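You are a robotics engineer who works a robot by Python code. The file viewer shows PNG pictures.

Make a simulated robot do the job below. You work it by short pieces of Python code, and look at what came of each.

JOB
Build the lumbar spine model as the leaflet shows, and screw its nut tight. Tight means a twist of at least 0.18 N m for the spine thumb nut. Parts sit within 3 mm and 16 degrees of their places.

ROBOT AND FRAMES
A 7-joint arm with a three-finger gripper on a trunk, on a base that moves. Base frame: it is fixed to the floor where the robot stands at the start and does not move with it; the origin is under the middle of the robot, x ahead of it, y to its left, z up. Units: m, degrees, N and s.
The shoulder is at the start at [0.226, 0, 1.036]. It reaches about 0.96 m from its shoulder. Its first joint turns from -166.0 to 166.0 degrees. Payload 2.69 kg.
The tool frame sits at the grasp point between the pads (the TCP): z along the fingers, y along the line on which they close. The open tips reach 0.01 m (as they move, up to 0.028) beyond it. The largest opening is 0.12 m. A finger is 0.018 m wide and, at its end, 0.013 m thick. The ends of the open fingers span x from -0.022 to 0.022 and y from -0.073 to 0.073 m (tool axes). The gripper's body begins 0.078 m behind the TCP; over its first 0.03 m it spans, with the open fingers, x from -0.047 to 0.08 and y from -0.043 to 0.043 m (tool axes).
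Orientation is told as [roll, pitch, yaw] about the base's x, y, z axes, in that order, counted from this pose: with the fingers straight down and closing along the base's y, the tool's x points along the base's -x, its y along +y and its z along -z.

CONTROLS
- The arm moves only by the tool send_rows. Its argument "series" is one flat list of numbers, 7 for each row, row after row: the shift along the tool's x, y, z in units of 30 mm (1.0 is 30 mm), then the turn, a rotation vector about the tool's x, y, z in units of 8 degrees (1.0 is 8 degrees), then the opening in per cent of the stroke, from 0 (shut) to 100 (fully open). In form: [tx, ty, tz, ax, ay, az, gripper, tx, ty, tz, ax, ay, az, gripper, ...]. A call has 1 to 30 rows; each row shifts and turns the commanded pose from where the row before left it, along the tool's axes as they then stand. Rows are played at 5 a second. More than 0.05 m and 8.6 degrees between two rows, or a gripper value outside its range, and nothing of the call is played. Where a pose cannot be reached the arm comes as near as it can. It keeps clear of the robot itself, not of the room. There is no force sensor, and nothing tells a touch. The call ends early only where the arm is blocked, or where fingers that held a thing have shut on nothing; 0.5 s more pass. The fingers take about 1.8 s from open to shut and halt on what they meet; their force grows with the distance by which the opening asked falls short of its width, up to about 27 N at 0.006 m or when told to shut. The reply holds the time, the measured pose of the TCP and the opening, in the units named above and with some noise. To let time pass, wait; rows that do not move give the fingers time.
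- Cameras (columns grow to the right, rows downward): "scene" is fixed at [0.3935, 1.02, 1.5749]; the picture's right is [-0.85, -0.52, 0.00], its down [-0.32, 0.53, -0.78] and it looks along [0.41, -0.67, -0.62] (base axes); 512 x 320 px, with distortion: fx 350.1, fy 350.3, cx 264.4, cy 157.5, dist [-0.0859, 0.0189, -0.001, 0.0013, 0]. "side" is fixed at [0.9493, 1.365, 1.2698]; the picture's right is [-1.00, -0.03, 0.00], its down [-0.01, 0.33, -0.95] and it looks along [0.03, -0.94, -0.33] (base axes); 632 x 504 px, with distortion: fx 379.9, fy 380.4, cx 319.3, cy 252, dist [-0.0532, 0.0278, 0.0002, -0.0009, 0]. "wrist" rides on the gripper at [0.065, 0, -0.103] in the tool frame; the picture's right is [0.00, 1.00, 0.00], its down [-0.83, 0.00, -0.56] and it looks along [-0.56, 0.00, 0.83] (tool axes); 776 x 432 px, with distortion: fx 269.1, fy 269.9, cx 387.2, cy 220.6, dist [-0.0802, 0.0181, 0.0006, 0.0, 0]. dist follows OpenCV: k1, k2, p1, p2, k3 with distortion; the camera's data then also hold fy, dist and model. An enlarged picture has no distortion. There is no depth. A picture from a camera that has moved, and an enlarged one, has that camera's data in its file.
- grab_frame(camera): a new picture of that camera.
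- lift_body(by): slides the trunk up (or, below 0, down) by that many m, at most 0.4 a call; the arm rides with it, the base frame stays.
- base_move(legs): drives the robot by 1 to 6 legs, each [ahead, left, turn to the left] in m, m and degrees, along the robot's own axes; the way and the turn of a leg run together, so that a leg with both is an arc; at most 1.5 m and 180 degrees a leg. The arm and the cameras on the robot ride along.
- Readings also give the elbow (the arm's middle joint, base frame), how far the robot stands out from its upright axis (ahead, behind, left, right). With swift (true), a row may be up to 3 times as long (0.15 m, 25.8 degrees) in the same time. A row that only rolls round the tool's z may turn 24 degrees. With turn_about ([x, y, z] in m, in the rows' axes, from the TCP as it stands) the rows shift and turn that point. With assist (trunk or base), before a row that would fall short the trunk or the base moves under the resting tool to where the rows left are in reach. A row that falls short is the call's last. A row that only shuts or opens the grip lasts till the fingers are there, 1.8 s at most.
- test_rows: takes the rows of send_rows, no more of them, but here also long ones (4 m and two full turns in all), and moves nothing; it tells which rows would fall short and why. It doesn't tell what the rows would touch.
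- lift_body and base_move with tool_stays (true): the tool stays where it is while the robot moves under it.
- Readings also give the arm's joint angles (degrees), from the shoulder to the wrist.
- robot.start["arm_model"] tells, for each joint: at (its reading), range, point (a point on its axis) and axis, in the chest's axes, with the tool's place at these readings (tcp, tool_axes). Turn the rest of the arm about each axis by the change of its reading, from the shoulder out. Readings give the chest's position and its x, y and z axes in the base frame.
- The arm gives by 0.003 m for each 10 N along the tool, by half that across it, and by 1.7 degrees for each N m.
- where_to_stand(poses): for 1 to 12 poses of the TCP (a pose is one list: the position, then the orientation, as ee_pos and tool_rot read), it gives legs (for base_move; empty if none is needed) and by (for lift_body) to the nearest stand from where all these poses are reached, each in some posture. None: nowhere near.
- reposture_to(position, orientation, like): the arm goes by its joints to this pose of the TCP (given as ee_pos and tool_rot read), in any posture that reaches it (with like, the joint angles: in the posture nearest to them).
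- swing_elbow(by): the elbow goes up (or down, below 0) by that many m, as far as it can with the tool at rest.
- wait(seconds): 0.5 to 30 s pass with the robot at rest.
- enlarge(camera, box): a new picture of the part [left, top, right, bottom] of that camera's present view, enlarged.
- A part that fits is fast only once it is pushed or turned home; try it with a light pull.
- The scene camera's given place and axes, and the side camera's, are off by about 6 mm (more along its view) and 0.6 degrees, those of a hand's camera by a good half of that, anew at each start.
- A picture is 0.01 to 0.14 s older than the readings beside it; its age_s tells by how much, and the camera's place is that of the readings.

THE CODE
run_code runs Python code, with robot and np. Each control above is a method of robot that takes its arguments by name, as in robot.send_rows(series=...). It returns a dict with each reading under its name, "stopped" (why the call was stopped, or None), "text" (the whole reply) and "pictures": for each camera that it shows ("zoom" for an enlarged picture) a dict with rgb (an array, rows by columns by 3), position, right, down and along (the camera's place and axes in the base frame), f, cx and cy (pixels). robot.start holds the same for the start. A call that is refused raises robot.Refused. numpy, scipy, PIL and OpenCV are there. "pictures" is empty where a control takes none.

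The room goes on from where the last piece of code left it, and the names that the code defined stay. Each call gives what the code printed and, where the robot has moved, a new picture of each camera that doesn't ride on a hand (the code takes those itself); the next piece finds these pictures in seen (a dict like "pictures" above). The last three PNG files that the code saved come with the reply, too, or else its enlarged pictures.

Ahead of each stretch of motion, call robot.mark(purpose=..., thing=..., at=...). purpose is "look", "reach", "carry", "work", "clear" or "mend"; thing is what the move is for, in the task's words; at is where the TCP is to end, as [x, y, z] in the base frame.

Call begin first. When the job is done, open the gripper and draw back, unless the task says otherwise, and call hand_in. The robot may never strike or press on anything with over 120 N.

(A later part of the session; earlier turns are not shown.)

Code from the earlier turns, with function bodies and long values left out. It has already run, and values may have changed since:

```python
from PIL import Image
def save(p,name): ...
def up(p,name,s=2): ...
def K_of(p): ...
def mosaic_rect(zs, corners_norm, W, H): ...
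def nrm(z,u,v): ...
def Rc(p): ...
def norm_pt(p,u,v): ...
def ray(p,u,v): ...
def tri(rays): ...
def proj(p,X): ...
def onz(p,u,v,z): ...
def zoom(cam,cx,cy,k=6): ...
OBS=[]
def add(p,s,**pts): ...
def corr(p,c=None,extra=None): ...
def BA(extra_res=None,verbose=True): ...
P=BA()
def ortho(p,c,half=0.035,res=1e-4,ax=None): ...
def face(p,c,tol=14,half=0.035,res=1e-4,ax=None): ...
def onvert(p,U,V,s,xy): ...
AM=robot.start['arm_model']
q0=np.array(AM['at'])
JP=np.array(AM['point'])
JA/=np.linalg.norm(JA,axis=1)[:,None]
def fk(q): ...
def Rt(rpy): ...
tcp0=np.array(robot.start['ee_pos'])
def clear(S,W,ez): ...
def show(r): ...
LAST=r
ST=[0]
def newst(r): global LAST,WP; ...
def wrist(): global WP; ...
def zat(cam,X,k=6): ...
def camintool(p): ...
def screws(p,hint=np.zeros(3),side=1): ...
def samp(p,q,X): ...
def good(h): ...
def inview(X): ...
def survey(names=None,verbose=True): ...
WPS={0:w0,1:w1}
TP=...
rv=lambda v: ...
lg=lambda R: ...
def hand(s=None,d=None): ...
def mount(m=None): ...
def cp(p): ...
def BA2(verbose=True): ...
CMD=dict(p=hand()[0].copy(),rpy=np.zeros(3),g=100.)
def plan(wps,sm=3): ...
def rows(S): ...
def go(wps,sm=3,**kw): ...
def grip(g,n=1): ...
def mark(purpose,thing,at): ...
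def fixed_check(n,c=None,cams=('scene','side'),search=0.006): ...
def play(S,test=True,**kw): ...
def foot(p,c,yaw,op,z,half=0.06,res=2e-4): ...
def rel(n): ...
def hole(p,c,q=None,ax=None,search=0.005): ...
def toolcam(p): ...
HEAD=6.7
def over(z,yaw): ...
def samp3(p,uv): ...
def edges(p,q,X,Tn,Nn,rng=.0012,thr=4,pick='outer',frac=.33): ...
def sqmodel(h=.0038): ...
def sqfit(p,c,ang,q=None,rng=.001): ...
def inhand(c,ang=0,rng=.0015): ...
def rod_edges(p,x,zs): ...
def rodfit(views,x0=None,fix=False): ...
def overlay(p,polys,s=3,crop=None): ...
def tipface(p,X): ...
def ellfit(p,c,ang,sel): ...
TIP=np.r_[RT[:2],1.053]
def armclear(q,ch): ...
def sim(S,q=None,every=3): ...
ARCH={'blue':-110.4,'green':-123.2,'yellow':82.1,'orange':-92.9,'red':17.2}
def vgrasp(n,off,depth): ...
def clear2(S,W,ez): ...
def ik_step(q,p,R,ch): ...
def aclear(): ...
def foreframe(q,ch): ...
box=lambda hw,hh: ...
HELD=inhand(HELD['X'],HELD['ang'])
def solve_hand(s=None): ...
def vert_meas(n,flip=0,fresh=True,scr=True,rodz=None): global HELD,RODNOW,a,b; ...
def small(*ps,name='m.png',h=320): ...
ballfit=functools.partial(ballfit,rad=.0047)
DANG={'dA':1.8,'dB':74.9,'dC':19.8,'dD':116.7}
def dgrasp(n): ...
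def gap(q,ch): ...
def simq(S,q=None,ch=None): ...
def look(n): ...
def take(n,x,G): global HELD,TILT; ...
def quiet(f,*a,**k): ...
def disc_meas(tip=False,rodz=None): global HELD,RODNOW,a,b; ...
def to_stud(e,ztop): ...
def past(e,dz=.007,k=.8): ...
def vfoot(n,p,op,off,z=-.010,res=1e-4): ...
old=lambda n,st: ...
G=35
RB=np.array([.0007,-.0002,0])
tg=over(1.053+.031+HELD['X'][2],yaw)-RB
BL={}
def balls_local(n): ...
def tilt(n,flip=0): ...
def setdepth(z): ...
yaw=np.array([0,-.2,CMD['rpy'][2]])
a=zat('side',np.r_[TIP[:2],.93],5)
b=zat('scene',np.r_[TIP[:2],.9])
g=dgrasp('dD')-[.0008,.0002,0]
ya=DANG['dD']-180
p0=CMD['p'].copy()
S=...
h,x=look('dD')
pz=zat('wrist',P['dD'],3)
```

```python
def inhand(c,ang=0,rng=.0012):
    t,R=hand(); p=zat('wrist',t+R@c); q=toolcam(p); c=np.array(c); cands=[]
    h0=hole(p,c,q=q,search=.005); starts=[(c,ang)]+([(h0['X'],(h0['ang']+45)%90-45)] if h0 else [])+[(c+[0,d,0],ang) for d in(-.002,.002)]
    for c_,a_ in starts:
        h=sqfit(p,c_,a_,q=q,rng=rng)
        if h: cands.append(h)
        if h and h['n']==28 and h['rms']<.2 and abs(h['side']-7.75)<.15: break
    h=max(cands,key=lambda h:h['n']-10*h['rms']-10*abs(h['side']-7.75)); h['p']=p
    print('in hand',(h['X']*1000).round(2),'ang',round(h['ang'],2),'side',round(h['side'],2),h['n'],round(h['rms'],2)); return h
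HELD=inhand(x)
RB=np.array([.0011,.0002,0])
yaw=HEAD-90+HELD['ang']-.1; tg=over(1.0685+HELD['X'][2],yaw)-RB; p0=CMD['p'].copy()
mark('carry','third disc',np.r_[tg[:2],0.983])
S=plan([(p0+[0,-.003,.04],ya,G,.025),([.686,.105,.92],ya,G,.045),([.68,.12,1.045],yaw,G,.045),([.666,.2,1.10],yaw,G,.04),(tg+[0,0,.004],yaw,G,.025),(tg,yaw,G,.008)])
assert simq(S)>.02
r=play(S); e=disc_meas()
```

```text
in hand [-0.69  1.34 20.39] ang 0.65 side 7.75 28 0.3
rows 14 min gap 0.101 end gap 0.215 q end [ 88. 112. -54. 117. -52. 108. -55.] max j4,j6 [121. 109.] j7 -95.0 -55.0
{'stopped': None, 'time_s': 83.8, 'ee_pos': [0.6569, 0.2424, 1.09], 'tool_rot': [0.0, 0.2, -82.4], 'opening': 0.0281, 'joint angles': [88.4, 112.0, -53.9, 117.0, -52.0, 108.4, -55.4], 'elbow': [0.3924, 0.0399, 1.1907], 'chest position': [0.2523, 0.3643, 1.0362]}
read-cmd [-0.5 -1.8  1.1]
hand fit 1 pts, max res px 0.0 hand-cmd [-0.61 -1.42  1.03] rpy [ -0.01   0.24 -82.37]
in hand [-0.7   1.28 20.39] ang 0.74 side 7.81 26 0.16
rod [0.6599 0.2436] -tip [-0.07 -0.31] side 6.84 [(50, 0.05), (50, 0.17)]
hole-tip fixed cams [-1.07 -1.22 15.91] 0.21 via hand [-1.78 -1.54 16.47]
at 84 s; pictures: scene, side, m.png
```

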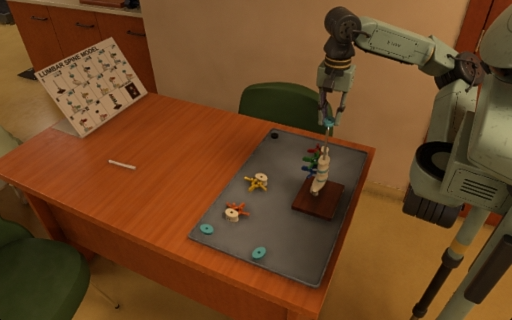

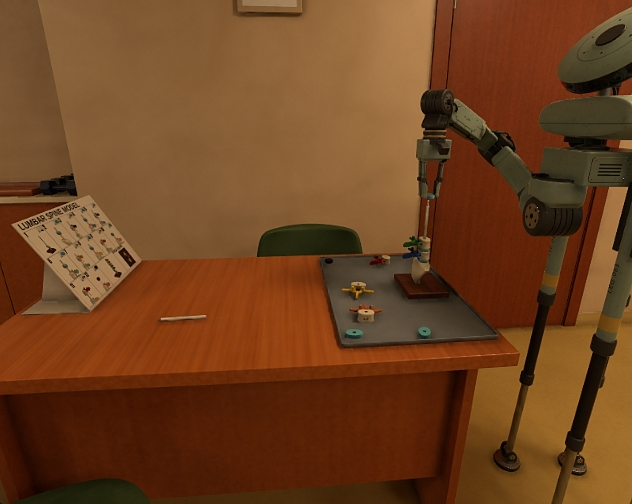

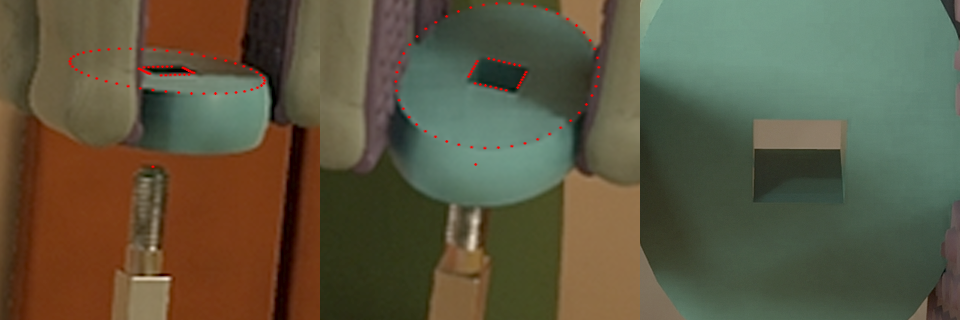

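```python
to_stud(np.array([-.0006,-.0007,e[2]]),-.0052); e=disc_meas(True)
```

```text
{'stopped': None, 'time_s': 85.3, 'ee_pos': [0.6583, 0.2457, 1.068], 'tool_rot': [0.0, 0.1, -82.4], 'opening': 0.0281, 'joint angles': [88.5, 110.4, -55.7, 119.6, -53.8, 106.7, -54.7], 'elbow': [0.3893, 0.0348, 1.1801], 'chest position': [0.2524, 0.3643, 1.0361]}
read-cmd [0.3 0.8 0.2]
hand fit 1 pts, max res px 0.01 hand-cmd [0.3  0.11 0.29] rpy [ -0.     0.04 -82.45]
in hand [-0.45  1.03 20.39] ang 0.42 side 7.39 27 0.51
rod [0.6599 0.2436] -tip [-0.06 -0.32] side 6.81 [(50, 0.05), (50, 0.53)]
hole-tip fixed cams [-0.22  0.04 -4.83] 0.09 via hand [-0.25  0.61 -5.38]
hole-tip wrist [-0.05  0.02 -4.83]
at 85 s; pictures: scene, side, m.png
```

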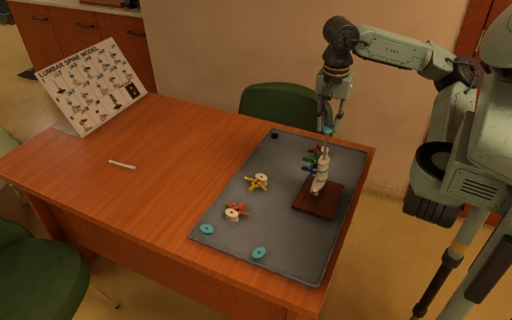

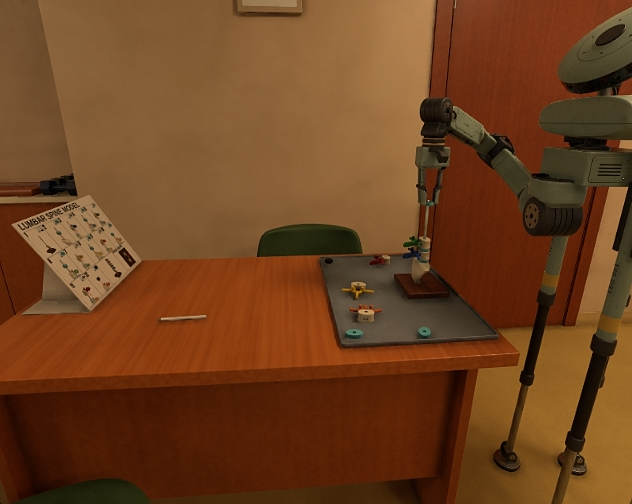

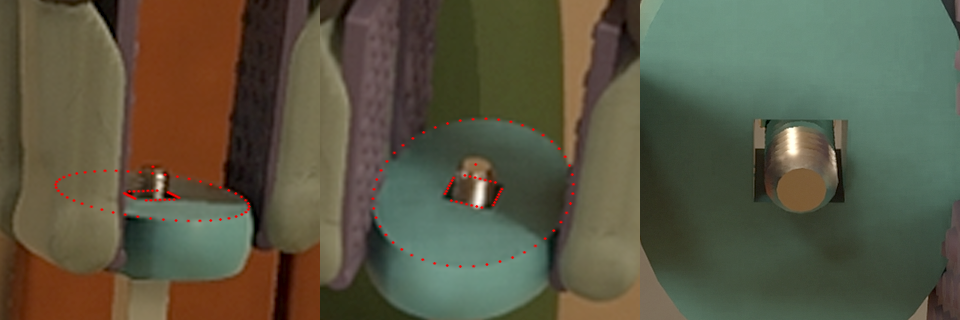

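```python
def protrude(expect):
    """height of the rod's tip over the held part's top, from the wrist view"""
    t,R=hand(); X=t+R@(HELD['X']-[0,0,expect]); p=zat('wrist',X); uv=tipface(p,X); o,d=ray(toolcam(p),*uv); T=o+d*(HELD['X'][0]-o[0])/d[0]
    print('protrudes',round((HELD['X'][2]-T[2])*1000,2),'expected',round(expect*1000,2),'dy',round((T[1]-HELD['X'][1])*1000,2)); small(p,name='b.png'); return HELD['X'][2]-T[2]
past(e-[.0001,0,0],.008); pz=protrude(.008-e[2]); assert abs(pz-(.008-e[2]))<.0015
r=go([(np.r_[CMD['p'][:2],0.983],yaw,G,.014)])
mark('clear','third disc',np.r_[CMD['p'][:2],1.09])
grip(38)
a=zat('side',np.r_[TIP[:2],.95],5);b=zat('scene',np.r_[TIP[:2],.92]);small(a,b,h=400,name='a.png')
g=vgrasp('yellow',.0014,.0086)-[.0008,.0002,0]; ya=ARCH['yellow']-180-.2; p0=CMD['p'].copy()
S=plan([(p0+[0,0,.10],yaw,42,.04),(p0+[.03,.0,.118],yaw-3,48,.04),([.83,.268,1.03],-95,52,.045),(np.r_[g[:2],.9],ya,52,.045),(g+[0,0,.028],ya,52,.03)])
assert simq(S)>.03
mark('reach','yellow vertebra L3',g)
play(S); h,x=look('yellow'); simq(plan([(g,ya,52,.01)]))
```

```text
{'stopped': None, 'time_s': 86.6, 'ee_pos': [0.6583, 0.2448, 1.0593], 'tool_rot': [0.0, 0.2, -82.4], 'opening': 0.0281, 'joint angles': [88.6, 109.7, -56.3, 120.5, -54.5, 106.1, -54.5], 'elbow': [0.3909, 0.0323, 1.177], 'chest position': [0.2524, 0.3643, 1.0361]}
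read-cmd [ 0.1 -0.1 -0.5]
tip face [386.8 219.9] [42.6 51. ]
protrudes 13.01 expected 12.83 dy -0.07
{'stopped': None, 'time_s': 88.5, 'ee_pos': [0.6586, 0.2437, 0.9824], 'tool_rot': [-0.1, 0.1, -82.2], 'opening': 0.0281, 'joint angles': [89.8, 104.4, -64.4, 128.7, -62.3, 99.8, -53.0], 'elbow': [0.3845, 0.0178, 1.1443], 'chest position': [0.2524, 0.3643, 1.0366]}
read-cmd [ 0.4 -1.2 -0.6]
{'stopped': None, 'time_s': 89.3, 'ee_pos': [0.6586, 0.2436, 0.9824], 'tool_rot': [-0.1, 0.2, -82.4], 'opening': 0.0452, 'joint angles': [89.8, 104.4, -64.4, 128.7, -62.3, 99.8, -53.0], 'elbow': [0.3845, 0.0178, 1.1443], 'chest position': [0.2524, 0.3643, 1.0366]}
read-cmd [ 0.4 -1.3 -0.6]
rows 14 min gap 0.073 end gap 0.073 q end [ 61.  98. -91. 100. -82.  88. -43.] max j4,j6 [129. 108.] j7 -54.0 -43.0
{'stopped': None, 'time_s': 92.7, 'ee_pos': [0.8595, 0.2689, 0.838], 'tool_rot': [0.0, 0.1, -97.8], 'opening': 0.0629, 'joint angles': [60.9, 99.0, -92.1, 100.2, -81.4, 86.2, -43.3], 'elbow': [0.5576, 0.071, 1.0941], 'chest position': [0.2524, 0.3643, 1.0366]}
read-cmd [ 0.1 -0.9 -0.5]
hand fit 1 pts, max res px 0.0 hand-cmd [ 0.1  -0.41 -0.67] rpy [ -0.     0.11 -97.8 ]
yellow in tool [ 2.01  0.62 46.53] ang 82.0 True
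rows 5 min gap 0.072 end gap 0.073 q end [ 60.  97. -95. 100. -84.  84. -43.] max j4,j6 [100.  86.] j7 -43.0 -43.0
at 93 s; pictures: scene, side, b.png, a.png, m.png
```

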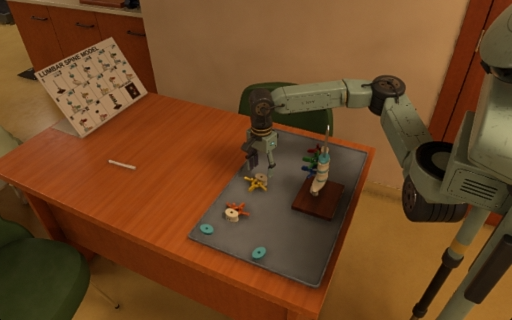

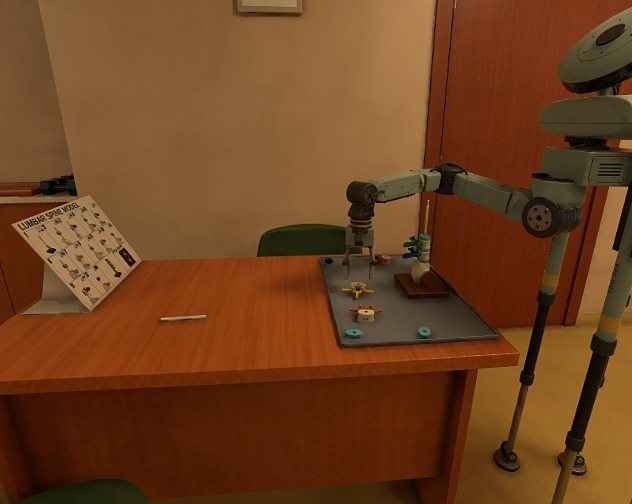

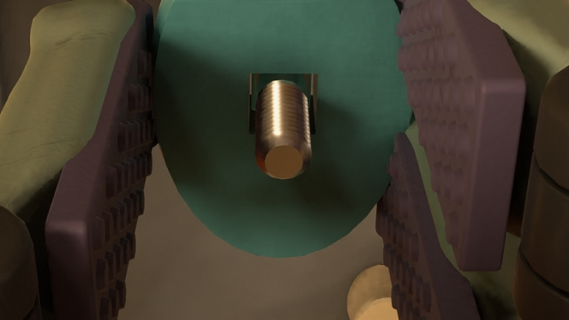

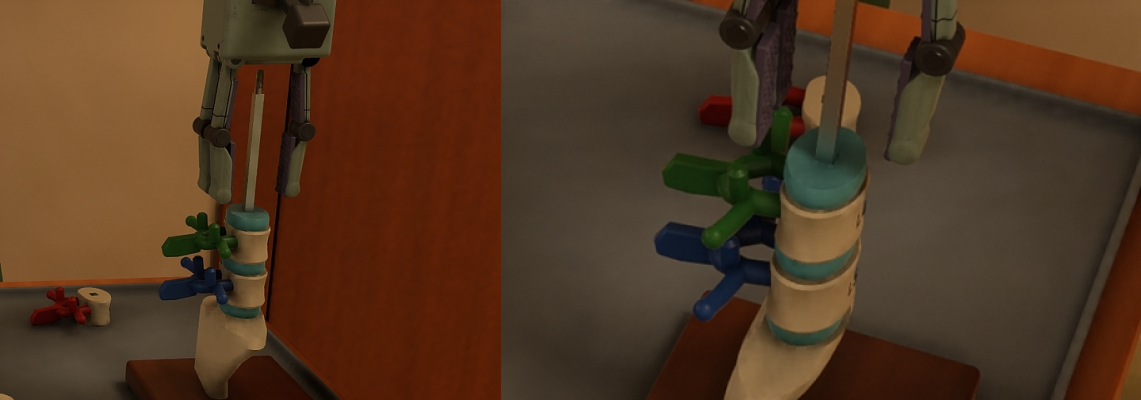

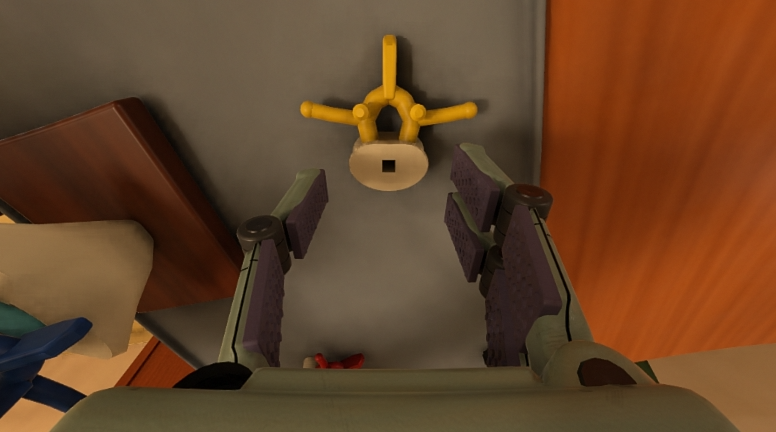

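```python
r=go([(g+hand()[1]@[.0004,.0002,-.0003],ya,52,.01)],sm=2)
h,x=look('yellow'); print(h['side'])
assert good(h) and abs(x[0]-.0014)<.001 and abs(x[1])<.002
G=33; take('yellow',x,G)
assert abs(HELD['ang'])<3 and .043<LAST['opening']<.049
RB=np.array([.0007,-.0001,0])
yaw=HEAD-180+HELD['ang']-.3; tg=over(1.053+.031+HELD['X'][2],yaw)-RB
mark('carry','yellow vertebra L3',np.r_[tg[:2],0.989])
p0=CMD['p'].copy()
S=plan([(p0+[0,0,.04],CMD['rpy'][2]-4,G,.025),([.82,.265,1.04],-150,G,.045),([.73,.25,1.112],-170,G,.04),(tg+[0,0,.005],yaw,G,.025),(tg,yaw,G,.008)])
assert simq(S)>.03
play(S)
def screws2(p):
    t,R=hand(p['st']); out={}
    for i in(1,2,3,4):
        n='u%d'%i
        if 'T'+n not in TP: TP['T'+n]=TP['Ts%d'%i]*[1,-1,1]+[0,-.001,0]
        u,v=proj(cp(p),t+R@TP['T'+n])[0]; g=p['rgb'].astype(float).sum(2)
        for it in range(4):
            yy,xx=np.mgrid[:g.shape[0],:g.shape[1]]; rr=np.hypot(xx-u,yy-v); rad=0.0021*p['f']/np.linalg.norm(t-p['position'])
            bg=np.median(g[(rr>rad+1.5)&(rr<rad+3)]); w=np.clip(bg*.85-g,0,bg*.25)*(rr<rad+2); u,v=(w*xx).sum()/w.sum(),(w*yy).sum()/w.sum()
        out[n]=(u,v)
    return out
w=wrist();WPS[ST[0]]=w; survey(); solve_hand(); t,R=hand()
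ps=[zat(c,t+R@[0,-.043,-.11]) for c in('side','scene')]; sc=[screws2(p) for p in ps]
for n in sc[0]:
    X,er=tri([ray(cp(p),*s[n]) for p,s in zip(ps,sc)]); print(n,(X-t)@R,er[0])
small(w,ps[0],h=432)
```

```text
{'stopped': None, 'time_s': 93.9, 'ee_pos': [0.8604, 0.2708, 0.8106], 'tool_rot': [0.0, 0.1, -97.8], 'opening': 0.0629, 'joint angles': [60.5, 97.1, -94.5, 100.3, -83.7, 84.2, -43.0], 'elbow': [0.5606, 0.0705, 1.076], 'chest position': [0.2524, 0.3643, 1.0366]}
read-cmd [ 0.7  0.6 -0.2]
hand fit 1 pts, max res px 0.0 hand-cmd [0.6  0.07 0.09] rpy [ -0.    0.1 -97.8]
yellow in tool [ 1.12 -0.02 19.59] ang 82.2 True
[7.7367 7.7364]
{'stopped': None, 'time_s': 94.6, 'ee_pos': [0.8603, 0.2707, 0.8107], 'tool_rot': [0.0, 0.1, -97.8], 'opening': 0.046, 'joint angles': [60.5, 97.1, -94.5, 100.3, -83.7, 84.2, -43.0], 'elbow': [0.5606, 0.0705, 1.076], 'chest position': [0.2524, 0.3643, 1.0366]}
read-cmd [ 0.6  0.5 -0.1]
in hand [ 1.2   0.37 19.59] ang 0.01 side 7.76 28 0.1
rows 16 min gap 0.071 end gap 0.222 q end [ 86. 110. -52. 115. -53. 112.  38.] max j4,j6 [115. 113.] j7 -43.0 38.0
{'stopped': None, 'time_s': 98.3, 'ee_pos': [0.6597, 0.2441, 1.104], 'tool_rot': [0.0, -0.4, -173.4], 'opening': 0.046, 'joint angles': [86.8, 112.1, -52.6, 114.9, -51.7, 110.8, 36.3], 'elbow': [0.4016, 0.043, 1.1887], 'chest position': [0.2534, 0.3635, 1.0361]}
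read-cmd [ 1.7 -0.1  0.4]
dB [-0.26 -0.7   0.  ] 74.9 [7.68 7.66] 0.009
red [-0.61 -0.63  0.  ] 17.0 [7.71 7.71] 0.009
hand fit 2 pts, max res px 0.0 hand-cmd [1.98 0.16 0.41] rpy [  -0.04   -0.36 -173.36]
u1 [-0.0181 -0.0421 -0.1282] 9.539782347151745e-05
u2 [ 0.0159 -0.0421 -0.1283] 0.0001117229224342531
u3 [-0.018  -0.0422 -0.0921] 9.927671772388101e-05
u4 [ 0.016  -0.0421 -0.0923] 0.00011261152312998258
at 98 s; pictures: scene, side, m.png
```

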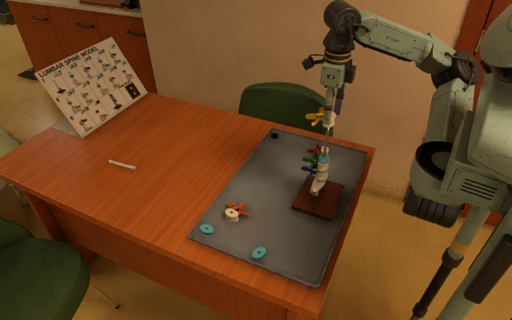

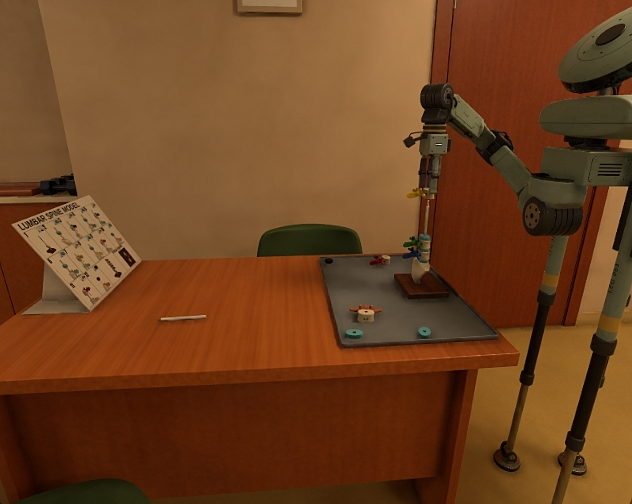

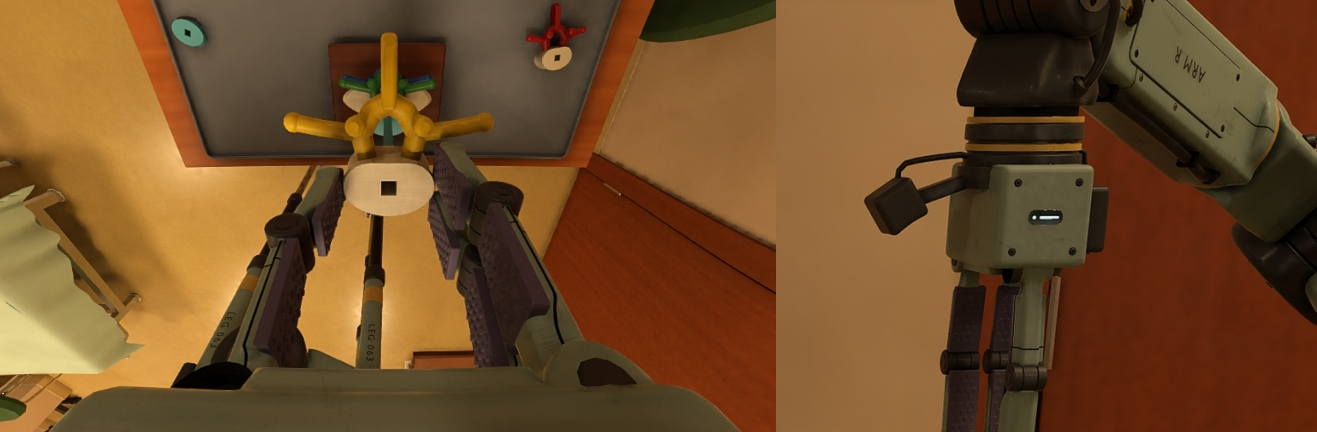

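```python
for i in(1,2,3,4): TP['Tu%d'%i]=TP['Ts%d'%i]*[1,-1,1]
for p,s in zip(ps,sc):
    for k,uv in s.items(): OBS.append((p,'T'+k,*uv))
e=vert_meas('yellow',180,fresh=False); tilt('yellow',180)
t,R=hand(); Xh=t+R@HELD['X']; hs=sqfit(b,Xh,HEAD); print(hs and ((hs['X']-Xh)*1000,hs['n'],hs['rms']))
small(a,b,h=500)
```

```text
hand fit 10 pts, max res px 0.35 hand-cmd [1.22 0.03 0.32] rpy [  -0.04   -0.23 -173.35]
in hand [ 1.3   0.35 19.59] ang -0.09 side 7.77 28 0.03
ball - predicted [-0.05 -0.03 -0.3 ] 0.04 (25, 0.2, np.float64(4.7)) (25, 0.08, np.float64(4.61)) heading 6.74
rod [0.6599 0.244 ] -tip [-0.06  0.16] side 6.89 [(50, 0.05), (50, 0.11)]
hole - tip [ 0.54  0.16 31.26]
  ball 1 [-0.02  0.01 -0.27] (25, 0.2, np.float64(4.7))
  ball -1 [-0.28  0.06 -0.4 ] (25, 0.05, np.float64(4.56))
part roll, pitch [0.09 0.64]
(array([ 2155.9972, -6600.9032,     0.    ]), 14, 0.12805567361985482)
at 98 s; pictures: m.png
```

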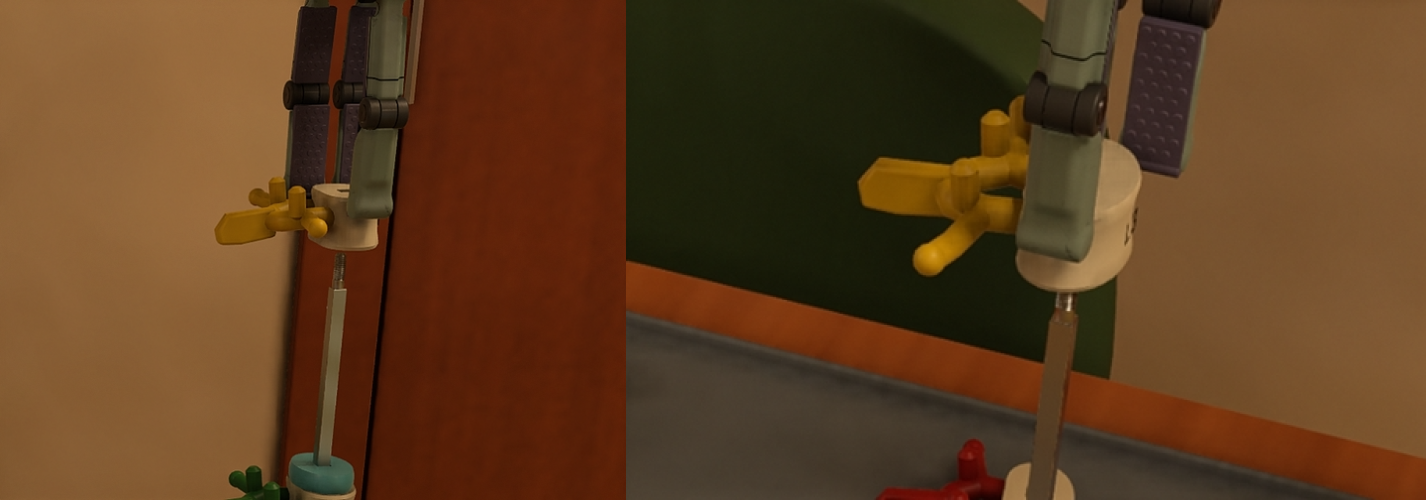

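```python
def seated(n,z):
    """top centre and heading of a vertebra on the rod, from its near ball"""
    A=rv([0,0,np.radians(HEAD)]); Xh=np.r_[P['top'][:2],z]; L=BL[n]; B=Xh+A@L; ps=[zat(c,B) for c in('side','scene')]; best=None
    for dh in (0,-3,3,-6,6):
      for dz in (0,-.002,.002):
        A2=rv([0,0,np.radians(HEAD+dh)]); X=Xh+A2@L+[0,0,dz]
        try:
            for it in range(2):
                fs=[ballfit(p,X,X-A@(L*[.3,.7,0])) for p in ps]; X,er=tri([ray(cp(p),*f[0]) for p,f in zip(ps,fs)])
        except Exception: continue
        sc=er[0]*1000+sum(f[1][1]+abs(f[1][2]-4.68)+(25-f[1][0])*.1 for f in fs)
        if best is None or sc<best[0]: best=(sc,X)
      if best and best[0]<.6: break
    X=best[1]; d=X-Xh; print(n,'top z',round(X[2]+.010,4),'heading',round(np.degrees(np.arctan2(d[1],d[0])-np.arctan2(L[1],L[0])),1),'radius err',round((np.hypot(*d[:2])-np.hypot(*L[:2]))*1000,2),'fit',round(best[0],2)); return X[2]+.010
zb=seated('blue',.896); zg=seated('green',.932)
yaw=np.array([0,.3,CMD['rpy'][2]])
to_stud(np.array([.0005,.00005,.0311]),.0102); e=vert_meas('yellow',180)
past(e-[0,.0001,0],.009); e=vert_meas('yellow',180); small(a,HELD['p'])
```

```text
blue top z 0.8959 heading 7.4 radius err -0.12 fit 0.63
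green top z 0.9319 heading 6.4 radius err 0.03 fit 0.65
{'stopped': None, 'time_s': 99.7, 'ee_pos': [0.6571, 0.2434, 1.0829], 'tool_rot': [-0.2, 0.2, -173.3], 'opening': 0.046, 'joint angles': [87.6, 110.1, -53.8, 118.0, -53.2, 108.8, 36.8], 'elbow': [0.3917, 0.0369, 1.1771], 'chest position': [0.2534, 0.3635, 1.0361]}
read-cmd [-0.4 -0.8  0.2]
hand fit 2 pts, max res px 0.0 hand-cmd [ 0.   -0.49  0.53] rpy [  -0.24    0.26 -173.32]
hand fit 10 pts, max res px 0.28 hand-cmd [-0.02 -0.36  0.51] rpy [  -0.23    0.26 -173.32]
in hand [ 1.29  0.35 19.59] ang -0.03 side 7.76 28 0.05
ball - predicted [ 0.   -0.    0.01] 0.01 (25, 0.15, np.float64(4.72)) (25, 0.1, np.float64(4.57)) heading 6.71
rod [0.6599 0.2441] -tip [-0.05  0.2 ] side 6.84 [(50, 0.06), (50, 0.28)]
hole - tip [-1.05 -0.19 10.56]
{'stopped': None, 'time_s': 101.3, 'ee_pos': [0.6579, 0.2438, 1.0741], 'tool_rot': [-0.3, 0.2, -173.4], 'opening': 0.046, 'joint angles': [87.7, 109.5, -54.7, 119.0, -54.1, 108.1, 36.9], 'elbow': [0.3947, 0.0356, 1.1762], 'chest position': [0.2534, 0.3635, 1.0361]}
read-cmd [-0.4 -0.6  0.4]
hand fit 2 pts, max res px 0.01 hand-cmd [ 0.3  -0.77  0.14] rpy [  -0.25    0.26 -173.33]
hand fit 10 pts, max res px 0.27 hand-cmd [ 0.54 -0.73  0.18] rpy [  -0.25    0.21 -173.33]
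in hand [ 1.29  0.35 19.59] ang -0.05 side 7.76 28 0.03
ball - predicted [ 0.13 -0.16 -0.06] 0.02 (25, 0.34, np.float64(4.85)) (25, 0.16, np.float64(4.52)) heading 6.72
rod [0.6599 0.244 ] -tip [-0.04  0.16] side 6.82 [(50, 0.08), (49, 0.37)]
hole - tip [ 0.34 -0.33  1.22]
at 101 s; pictures: scene, side, m.png
```

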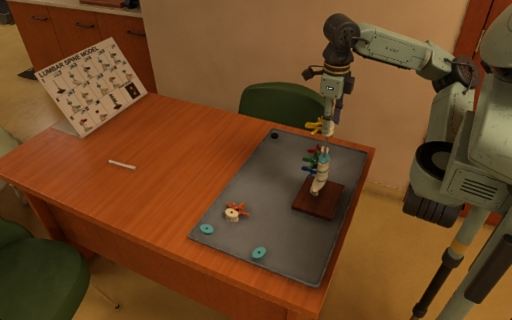

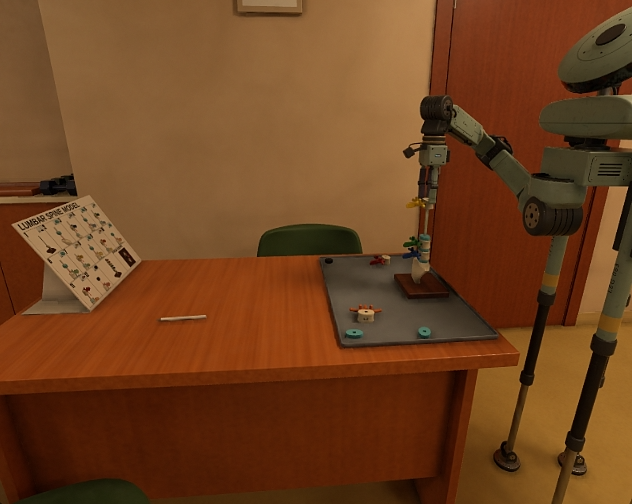

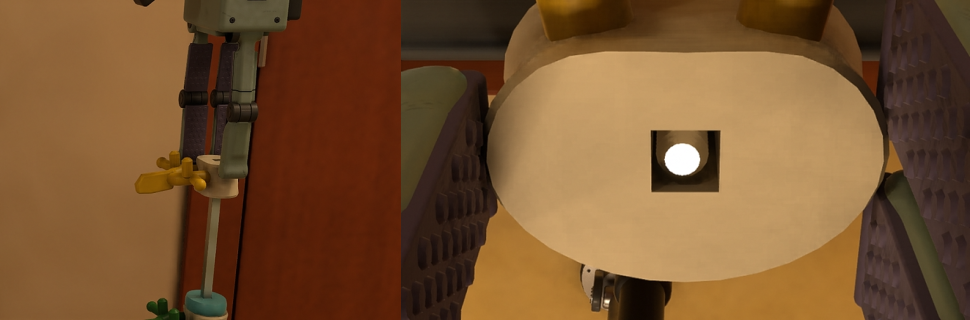

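```python
xy=CMD['p'][:2]+[-.0002,.0003]
r=go([(np.r_[xy,0.994],yaw,G,.014),(np.r_[xy,0.9882],yaw,G,.004)])
mark('clear','yellow vertebra L3',np.r_[xy,1.09])
grip(52)
seated('yellow',.968)
a=zat('side',np.r_[TIP[:2],.95],5);b=zat('scene',np.r_[TIP[:2],.93]);small(a,b,h=400,name='a.png')
def ik_step(q,p,R,ch):
    q=q.copy()
    for it in range(4):
        Rr=np.eye(3);t=np.zeros(3);pts=[];axs=[]
        for i in range(7):
            pts.append(Rr@JP[i]+t);axs.append(Rr@JA[i]);Ri=rv(JA[i]*np.radians(q[i]-q0[i]));t=t+Rr@(JP[i]-Ri@JP[i]);Rr=Rr@Ri
        tc=Rr@np.array(AM['tcp'])+t;Rq=Rr@np.array(AM['tool_axes']).T;axs=np.array(axs)
        J=np.vstack([np.cross(axs,tc-np.array(pts)).T,axs.T*.3])*np.pi/180
        q+=np.linalg.pinv(J)@np.r_[p-ch-tc,lg(R@Rq.T)*.3]
        nv=np.linalg.svd(J)[2][-1]
        if q[1]>112.2: q+=nv*(112-q[1])/nv[1]
        elif q[5]>110 and q[1]<111: q+=nv*min(111-q[1],q[5]-110)/nv[1]
    return q
def trial(S_,items):
    ch0=np.array(LAST['chest position']); ch=np.r_[S_[0]-.1,S_[1],1.036]; q=np.array(LAST['joint angles']); top=np.r_[TIP[:2],1.105]
    for p in np.linspace(CMD['p'],top,4): q=ik_step(q,p,Rt([0,0,-173]),ch0)
    for c in np.linspace(ch0,ch,12): q=ik_step(q,top,Rt([0,0,-173]),c)
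    out=[]
    for n in items:
        qq=q.copy();gs=[];j4=[]
        gg=P[n]+[0,0,.0195]
        if np.linalg.norm(gg[:2]-S_)>.712: out.append((n,None));continue
        for p in np.vstack([np.linspace(top,np.r_[gg[:2],1.03],8),np.linspace(np.r_[gg[:2],1.0],gg,6)]):
            qq=ik_step(qq,p,Rt([0,0,-173]),ch);gs.append(gap(qq,ch));j4.append(qq[3])
        out.append((n,int(min(gs)*1000),int(j4[-1]),int(qq[6]+7)))
    ql=ik_step(q,top-[0,0,.1],Rt([0,0,-173]),ch)
    print(S_,'rod j4,j6,az',int(ql[3]),int(q[5]),int(q[6]+7),out)
for S_ in ((.45,.1),(.45,.05),(.47,.05),(.46,0),(.43,.07),(.27,.53),(.3,.57),(.25,.5)): trial(S_,['dA','dB','orange','red','nut'])
```

```text
{'stopped': None, 'time_s': 103.5, 'ee_pos': [0.6594, 0.2449, 0.9894], 'tool_rot': [-0.2, 0.2, -173.3], 'opening': 0.046, 'joint angles': [91.0, 106.7, -64.4, 128.3, -60.8, 98.1, 36.7], 'elbow': [0.3795, 0.024, 1.1544], 'chest position': [0.2534, 0.3635, 1.0359]}
read-cmd [1.3 0.2 1.2]
{'stopped': None, 'time_s': 104.3, 'ee_pos': [0.6593, 0.2449, 0.9892], 'tool_rot': [-0.2, 0.2, -173.3], 'opening': 0.0628, 'joint angles': [91.0, 106.7, -64.5, 128.4, -60.8, 98.1, 36.7], 'elbow': [0.3795, 0.024, 1.1544], 'chest position': [0.2534, 0.3635, 1.0359]}
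read-cmd [1.2 0.2 1. ]
yellow top z 0.9676 heading 7.0 radius err 0.19 fit 0.4
(0.45, 0.1) rod j4,j6,az 137 109 104 [('dA', 33, 74, 81), ('dB', 37, 104, 110), ('orange', 88, 95, 89), ('red', 179, 141, 55), ('nut', 179, 101, 41)]
(0.45, 0.05) rod j4,j6,az 133 110 110 [('dA', 39, 62, 79), ('dB', 52, 94, 108), ('orange', 105, 87, 88), ('red', 202, 143, 65), ('nut', 202, 102, 47)]
(0.47, 0.05) rod j4,j6,az 135 110 114 [('dA', 49, 67, 82), ('dB', 55, 96, 111), ('orange', 107, 90, 91), ('red', 192, 146, 66), ('nut', 192, 107, 49)]
(0.46, 0) rod j4,j6,az 128 110 116 [('dA', 16, 49, 75), ('dB', 52, 84, 106), ('orange', 112, 79, 88), ('red', 216, 145, 76), ('nut', 223, 105, 54)]
(0.43, 0.07) rod j4,j6,az 132 110 104 [('dA', 25, 62, 76), ('dB', 44, 95, 106), ('orange', 96, 86, 85), ('red', 204, 139, 60), ('nut', 204, 97, 43)]
(0.27, 0.53) rod j4,j6,az 98 114 12 [('dA', 49, 73, 37), ('dB', 56, 116, 57), ('orange', 19, 82, 33), ('red', 127, 43, -25), ('nut', None)]
(0.3, 0.57) rod j4,j6,az 97 114 6 [('dA', 47, 82, 37), ('dB', 68, 121, 54), ('orange', 25, 88, 32), ('red', 77, 36, -33), ('nut', None)]
(0.25, 0.5) rod j4,j6,az 98 114 17 [('dA', 52, 67, 36), ('dB', 49, 111, 58), ('orange', 15, 78, 34), ('red', 136, 47, -20), ('nut', None)]
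at 104 s; pictures: scene, side, a.png
```

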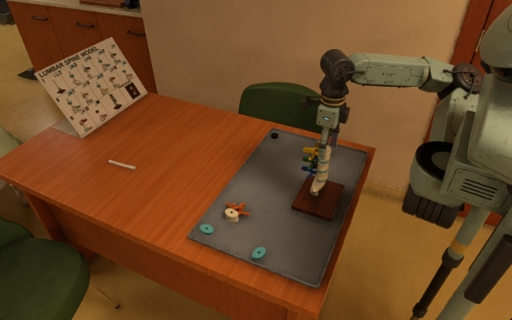

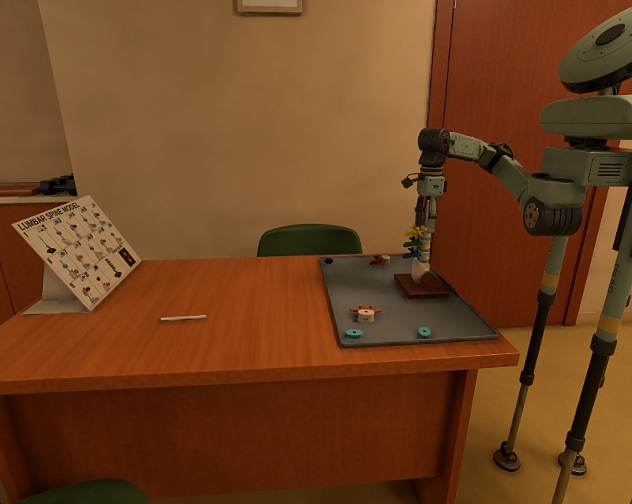

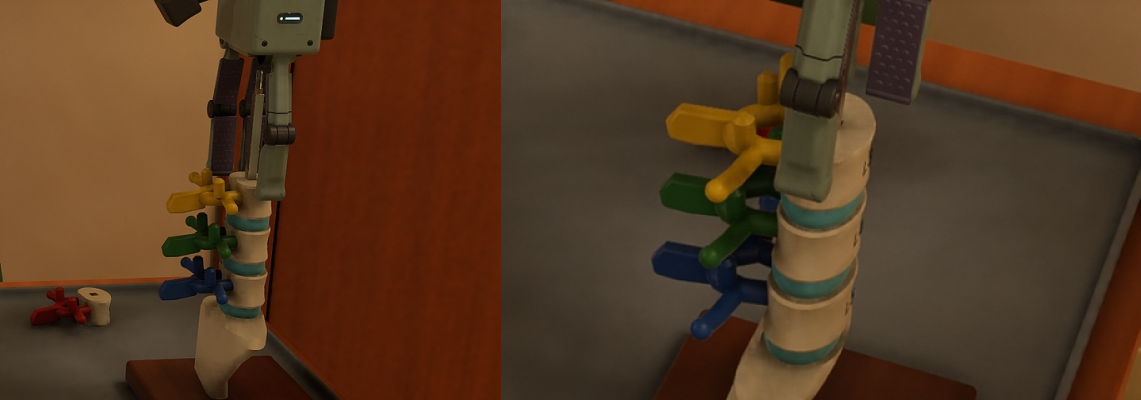

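```python
q=q0.copy()
for c in np.linspace([.126,0,1.036],[.18,.1626,1.036],8): q=ik_step(q,tcp0,Rt([0,0,0]),c)
print('first drive predicted',q.round(0))
p0=CMD['p'].copy()
for tgt in ([.675,.35,1.06],[.71,.525,1.03]):
    S=plan([(p0+[0,0,.03],[0,0,-173.4],52,.02),(p0+[0,0,.10],-170,48,.04),(p0+[0,.035,.112],-160,44,.04),(tgt,-135,40,.04)])
    q=np.array(LAST['joint angles']);ch=np.array(LAST['chest position'])
    for s in S: q=ik_step(q,s[:3],Rt(s[3:6]),ch)
    for c in np.linspace(ch,ch+[.102,-.303,0],7): q=ik_step(q,s[:3],Rt(s[3:6]),c); print(tgt,q.round(0),round(gap(q,c),3))
small(a,h=60)
```

```text
first drive predicted [ 113.  105.  -60.  114.  -63.  110. -170.]
[0.675, 0.35, 1.06] [ 70. 110. -56. 121. -54. 106.  18.] 0.163
[0.675, 0.35, 1.06] [ 64. 112. -55. 124. -51. 104.  26.] 0.166
[0.675, 0.35, 1.06] [ 55. 112. -54. 125. -51. 103.  37.] 0.149
[0.675, 0.35, 1.06] [ 44. 112. -55. 124. -51. 103.  47.] 0.138
[0.675, 0.35, 1.06] [ 33. 112. -56. 122. -52. 104.  55.] 0.135
[0.675, 0.35, 1.06] [ 22. 112. -58. 119. -54. 104.  63.] 0.142
[0.675, 0.35, 1.06] [ 12. 112. -61. 115. -57. 105.  68.] 0.156
[0.71, 0.525, 1.03] [ 39. 112. -67. 114. -60. 100.  37.] 0.064
[0.71, 0.525, 1.03] [ 30. 112. -68. 112. -61. 101.  44.] 0.056
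[0.71, 0.525, 1.03] [ 21. 112. -69. 109. -62. 101.  49.] 0.049
[0.71, 0.525, 1.03] [ 12. 112. -71. 105. -63. 101.  54.] 0.045
[0.71, 0.525, 1.03] [  3. 112. -73. 100. -65. 101.  57.] 0.049
[0.71, 0.525, 1.03] [ -6. 112. -76.  93. -67. 102.  59.] 0.059
[0.71, 0.525, 1.03] [-15. 112. -79.  85. -69. 102.  60.] 0.071
at 104 s; pictures: m.png
```

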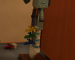

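```python
S=plan([(p0+[0,0,.03],[0,0,-173.4],52,.02),(p0+[0,0,.105],-170,48,.04),(p0+[0,.035,.118],-160,44,.04),([.675,.35,1.06],-135,40,.04)])
play(S)
mark('reach','fourth disc',dgrasp('dB'))
before=np.array(LAST['ee_pos'])
r=robot.base_move(legs=[[0.102,-0.303,0]],tool_stays=True); newst(r); print(r['text'])
```

```text
{'stopped': None, 'time_s': 106.8, 'ee_pos': [0.6744, 0.3493, 1.0598], 'tool_rot': [0.2, 0.0, -134.7], 'opening': 0.0491, 'joint angles': [70.6, 110.0, -55.8, 121.7, -53.9, 105.9, 17.1], 'elbow': [0.4902, 0.0595, 1.1779], 'chest position': [0.2521, 0.3641, 1.0353]}
read-cmd [-0.6 -0.7 -0.2]
time_s: 113.6
ee_pos: [0.6731, 0.3466, 1.0602]
tool_rot: [0.1, -0.1, -134.9]
opening: 0.0491
joint angles: [18.9, 124.1, -66.3, 115.1, -49.4, 93.8, 59.7]
elbow: [0.7359, -0.0066, 1.2485]
trunk travel left (down, up): [-0.613, 0.0]
robot x, y, heading: [0.2245, 0.0569, -0.2]
stands out: [0.585, 0.306, 0.359, 0.306]
chest position: [0.3537, 0.0579, 1.0344]
chest axes: [[1.0, -0.0006, 0.0], [0.0006, 1.0, 0.0], [0.0, 0.0, 1.0]]
at 114 s; pictures: scene, side
```

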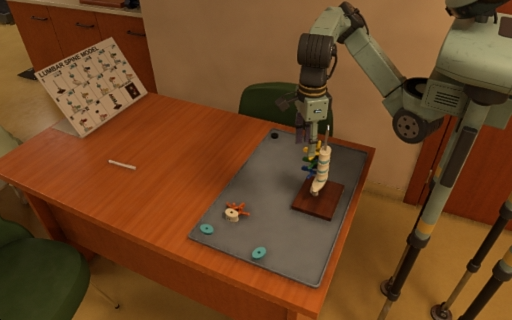

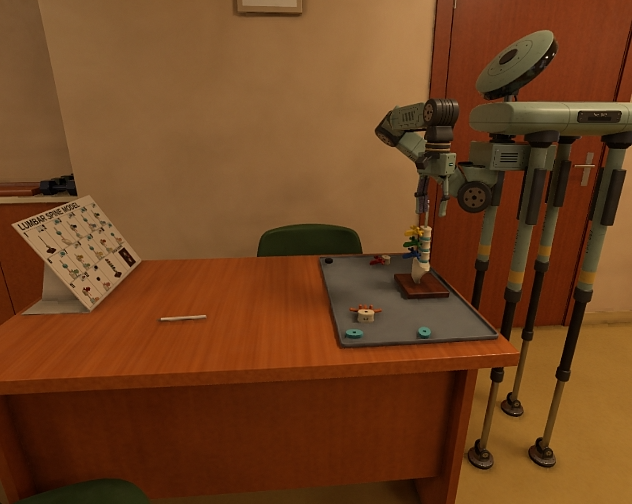

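```python
w=wrist();WPS[ST[0]]=w; survey(); solve_hand()
CMD['p']=hand()[0].copy(); CMD['rpy']=np.array([0,0,-135.])
Image.fromarray(np.hstack([foot(zat('scene',P['dB'],4),P['dB'],-105.1,.048,.771),foot(zat('scene',P['dA'],4),P['dA'],1.8,.046,.771)])).resize((800,400)).save('a.png')
g=dgrasp('dB'); ya=DANG['dB']-180
S=plan([([.71,.50,1.03],-115,40,.045),(np.r_[g[:2]+[.005,0],.92],ya,40,.045),(g+[0,0,.03],ya,40,.03)])
assert simq(S)>.03
play(S); print('gap',gap(np.array(LAST['joint angles']),np.array(LAST['chest position']))); h,x=look('dB'); simq(plan([(g,ya,40,.01)]))
```

```text
red [-1.5   0.65  0.  ] 17.1 [7.67 7.65] 0.016
hand fit 1 pts, max res px 0.01 hand-cmd [-1.19 -3.53  0.37] rpy [   0.17   -0.08 -134.82]
rows 12 min gap 0.052 end gap 0.052 q end [-13.  94. -90.  96. -86.  90.  34.] max j4,j6 [115. 105.] j7 33.0 68.0
{'stopped': None, 'time_s': 116.4, 'ee_pos': [0.7112, 0.5246, 0.8246], 'tool_rot': [0.0, -0.4, -104.9], 'opening': 0.0491, 'joint angles': [-13.4, 97.6, -93.5, 96.1, -82.5, 86.1, 33.8], 'elbow': [0.7933, 0.1746, 1.0815], 'chest position': [0.3536, 0.0579, 1.0341]}
read-cmd [ 0.7 -0.2 -0.1]
gap 0.05103465439583702
hand fit 3 pts, max res px 0.36 hand-cmd [-0.27 -0.81 -0.51] rpy [  -0.17   -0.39 -104.94]
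dB in tool [ 1.18  0.2  48.98] ang 74.7 True
rows 5 min gap 0.051 end gap 0.051 q end [-13.  96. -96.  96. -85.  84.  34.] max j4,j6 [96. 86.] j7 34.0 34.0
at 116 s; pictures: scene, side, a.png, m.png
```

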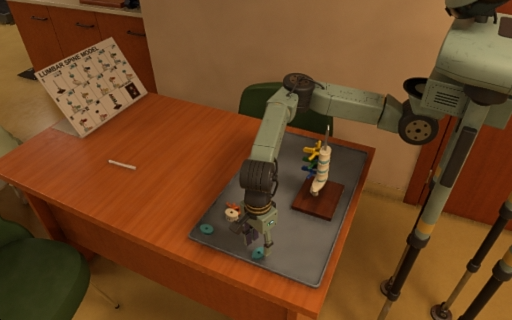

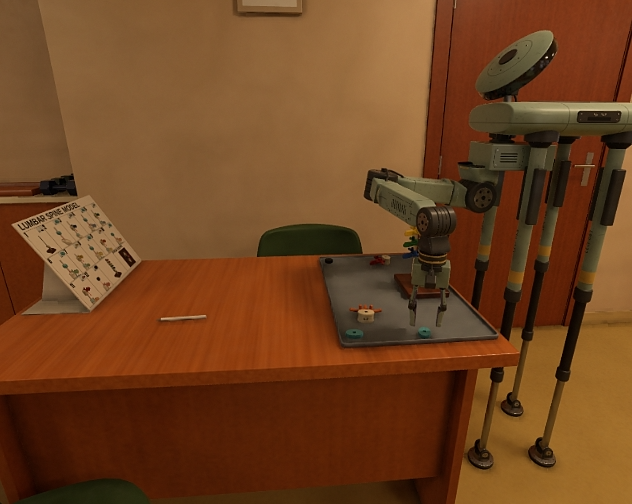

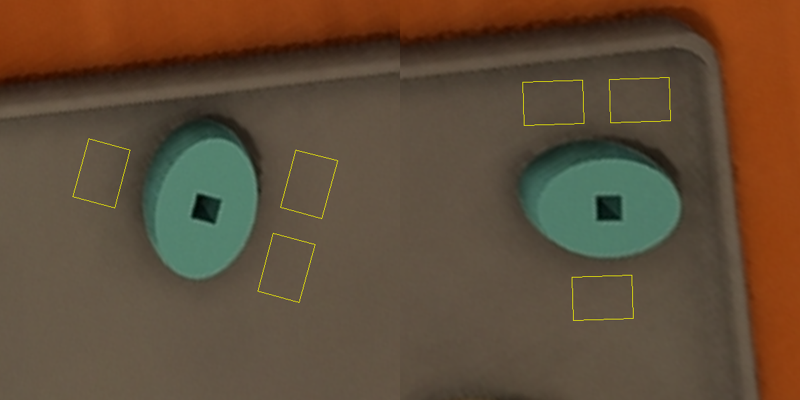

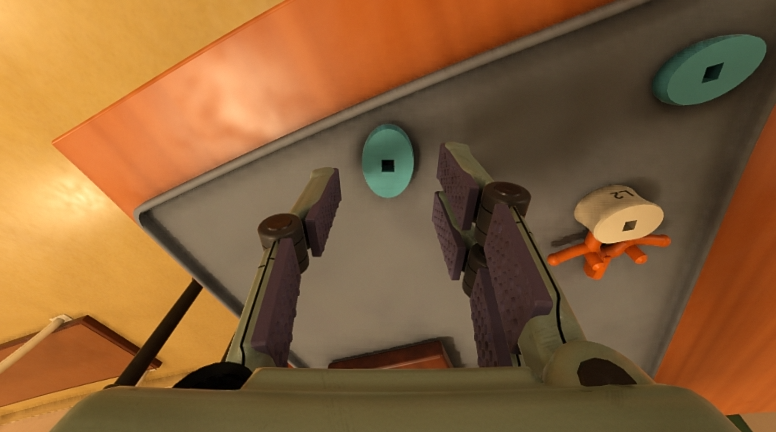

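```python
r=go([(g+hand()[1]@[.0008,.0002,-.0003],[0,.3,ya-.2],38,.01)],sm=2)
h,x=look('dB'); assert good(h) and abs(x[:2]).max()<.0018
G=18; take('dB',x,G); assert abs(HELD['ang'])<3 and .026<LAST['opening']<.029
RB=np.array([0,0,0])
yaw=HEAD-90+HELD['ang']-.3; tg=over(1.0685+HELD['X'][2],yaw)-RB; p0=CMD['p'].copy()
mark('carry','fourth disc',np.r_[tg[:2],1.004])
S=plan([(p0+[0,0,.04],ya,G,.025),([.708,.50,.95],[0,0,-95],G,.045),([.69,.40,1.07],yaw,G,.045),([.668,.29,1.10],yaw,G,.04),(tg+[0,0,.004],yaw,G,.025),(tg,yaw,G,.008)])
assert simq(S)>.03
r=play(S); e=disc_meas()
```

```text
{'stopped': None, 'time_s': 117.5, 'ee_pos': [0.71, 0.5237, 0.7945], 'tool_rot': [0.4, -0.1, -104.9], 'opening': 0.0461, 'joint angles': [-13.5, 95.7, -95.9, 96.6, -85.2, 83.7, 34.4], 'elbow': [0.7938, 0.1738, 1.0671], 'chest position': [0.3536, 0.0579, 1.0341]}
read-cmd [-0.9 -1.8 -0.5]
hand fit 2 pts, max res px 0.0 hand-cmd [-0.69 -1.7  -0.1 ] rpy [   0.4    -0.1  -104.84]
dB in tool [ 1.05 -0.11 19.69] ang 74.9 True
{'stopped': None, 'time_s': 118.9, 'ee_pos': [0.71, 0.5237, 0.7948], 'tool_rot': [-0.2, 0.2, -105.0], 'opening': 0.0277, 'joint angles': [-13.1, 95.6, -95.8, 96.9, -85.2, 83.3, 34.4], 'elbow': [0.7975, 0.172, 1.0713], 'chest position': [0.3536, 0.0579, 1.0341]}
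read-cmd [-0.9 -1.8 -0.2]
in hand [-0.01  1.26 19.69] ang -0.0 side 7.78 28 0.09
rows 16 min gap 0.051 end gap 0.195 q end [ 27. 110. -47. 124. -47. 110.  16.] max j4,j6 [124. 110.] j7 16.0 34.0
{'stopped': None, 'time_s': 122.4, 'ee_pos': [0.6588, 0.2442, 1.0886], 'tool_rot': [-0.1, -0.2, -83.5], 'opening': 0.0277, 'joint angles': [27.8, 110.0, -47.4, 124.2, -47.1, 109.6, 15.5], 'elbow': [0.7583, -0.0712, 1.1817], 'chest position': [0.3536, 0.0579, 1.034]}
read-cmd [0.1 0.5 0.4]
hand fit 0 pts, max res px None hand-cmd [0.12 0.46 0.41] rpy [ -0.1  -0.2 -83.5]
in hand [-0.02  1.25 19.69] ang 0.24 side 7.81 21 0.12
rod [0.6599 0.2436] -tip [-0.05 -0.28] side 6.86 [(50, 0.05), (50, 0.21)]
hole-tip fixed cams [-0.17  0.43 15.79] 0.09 via hand [ 0.09  0.38 15.84]
at 122 s; pictures: scene, side, m.png
```

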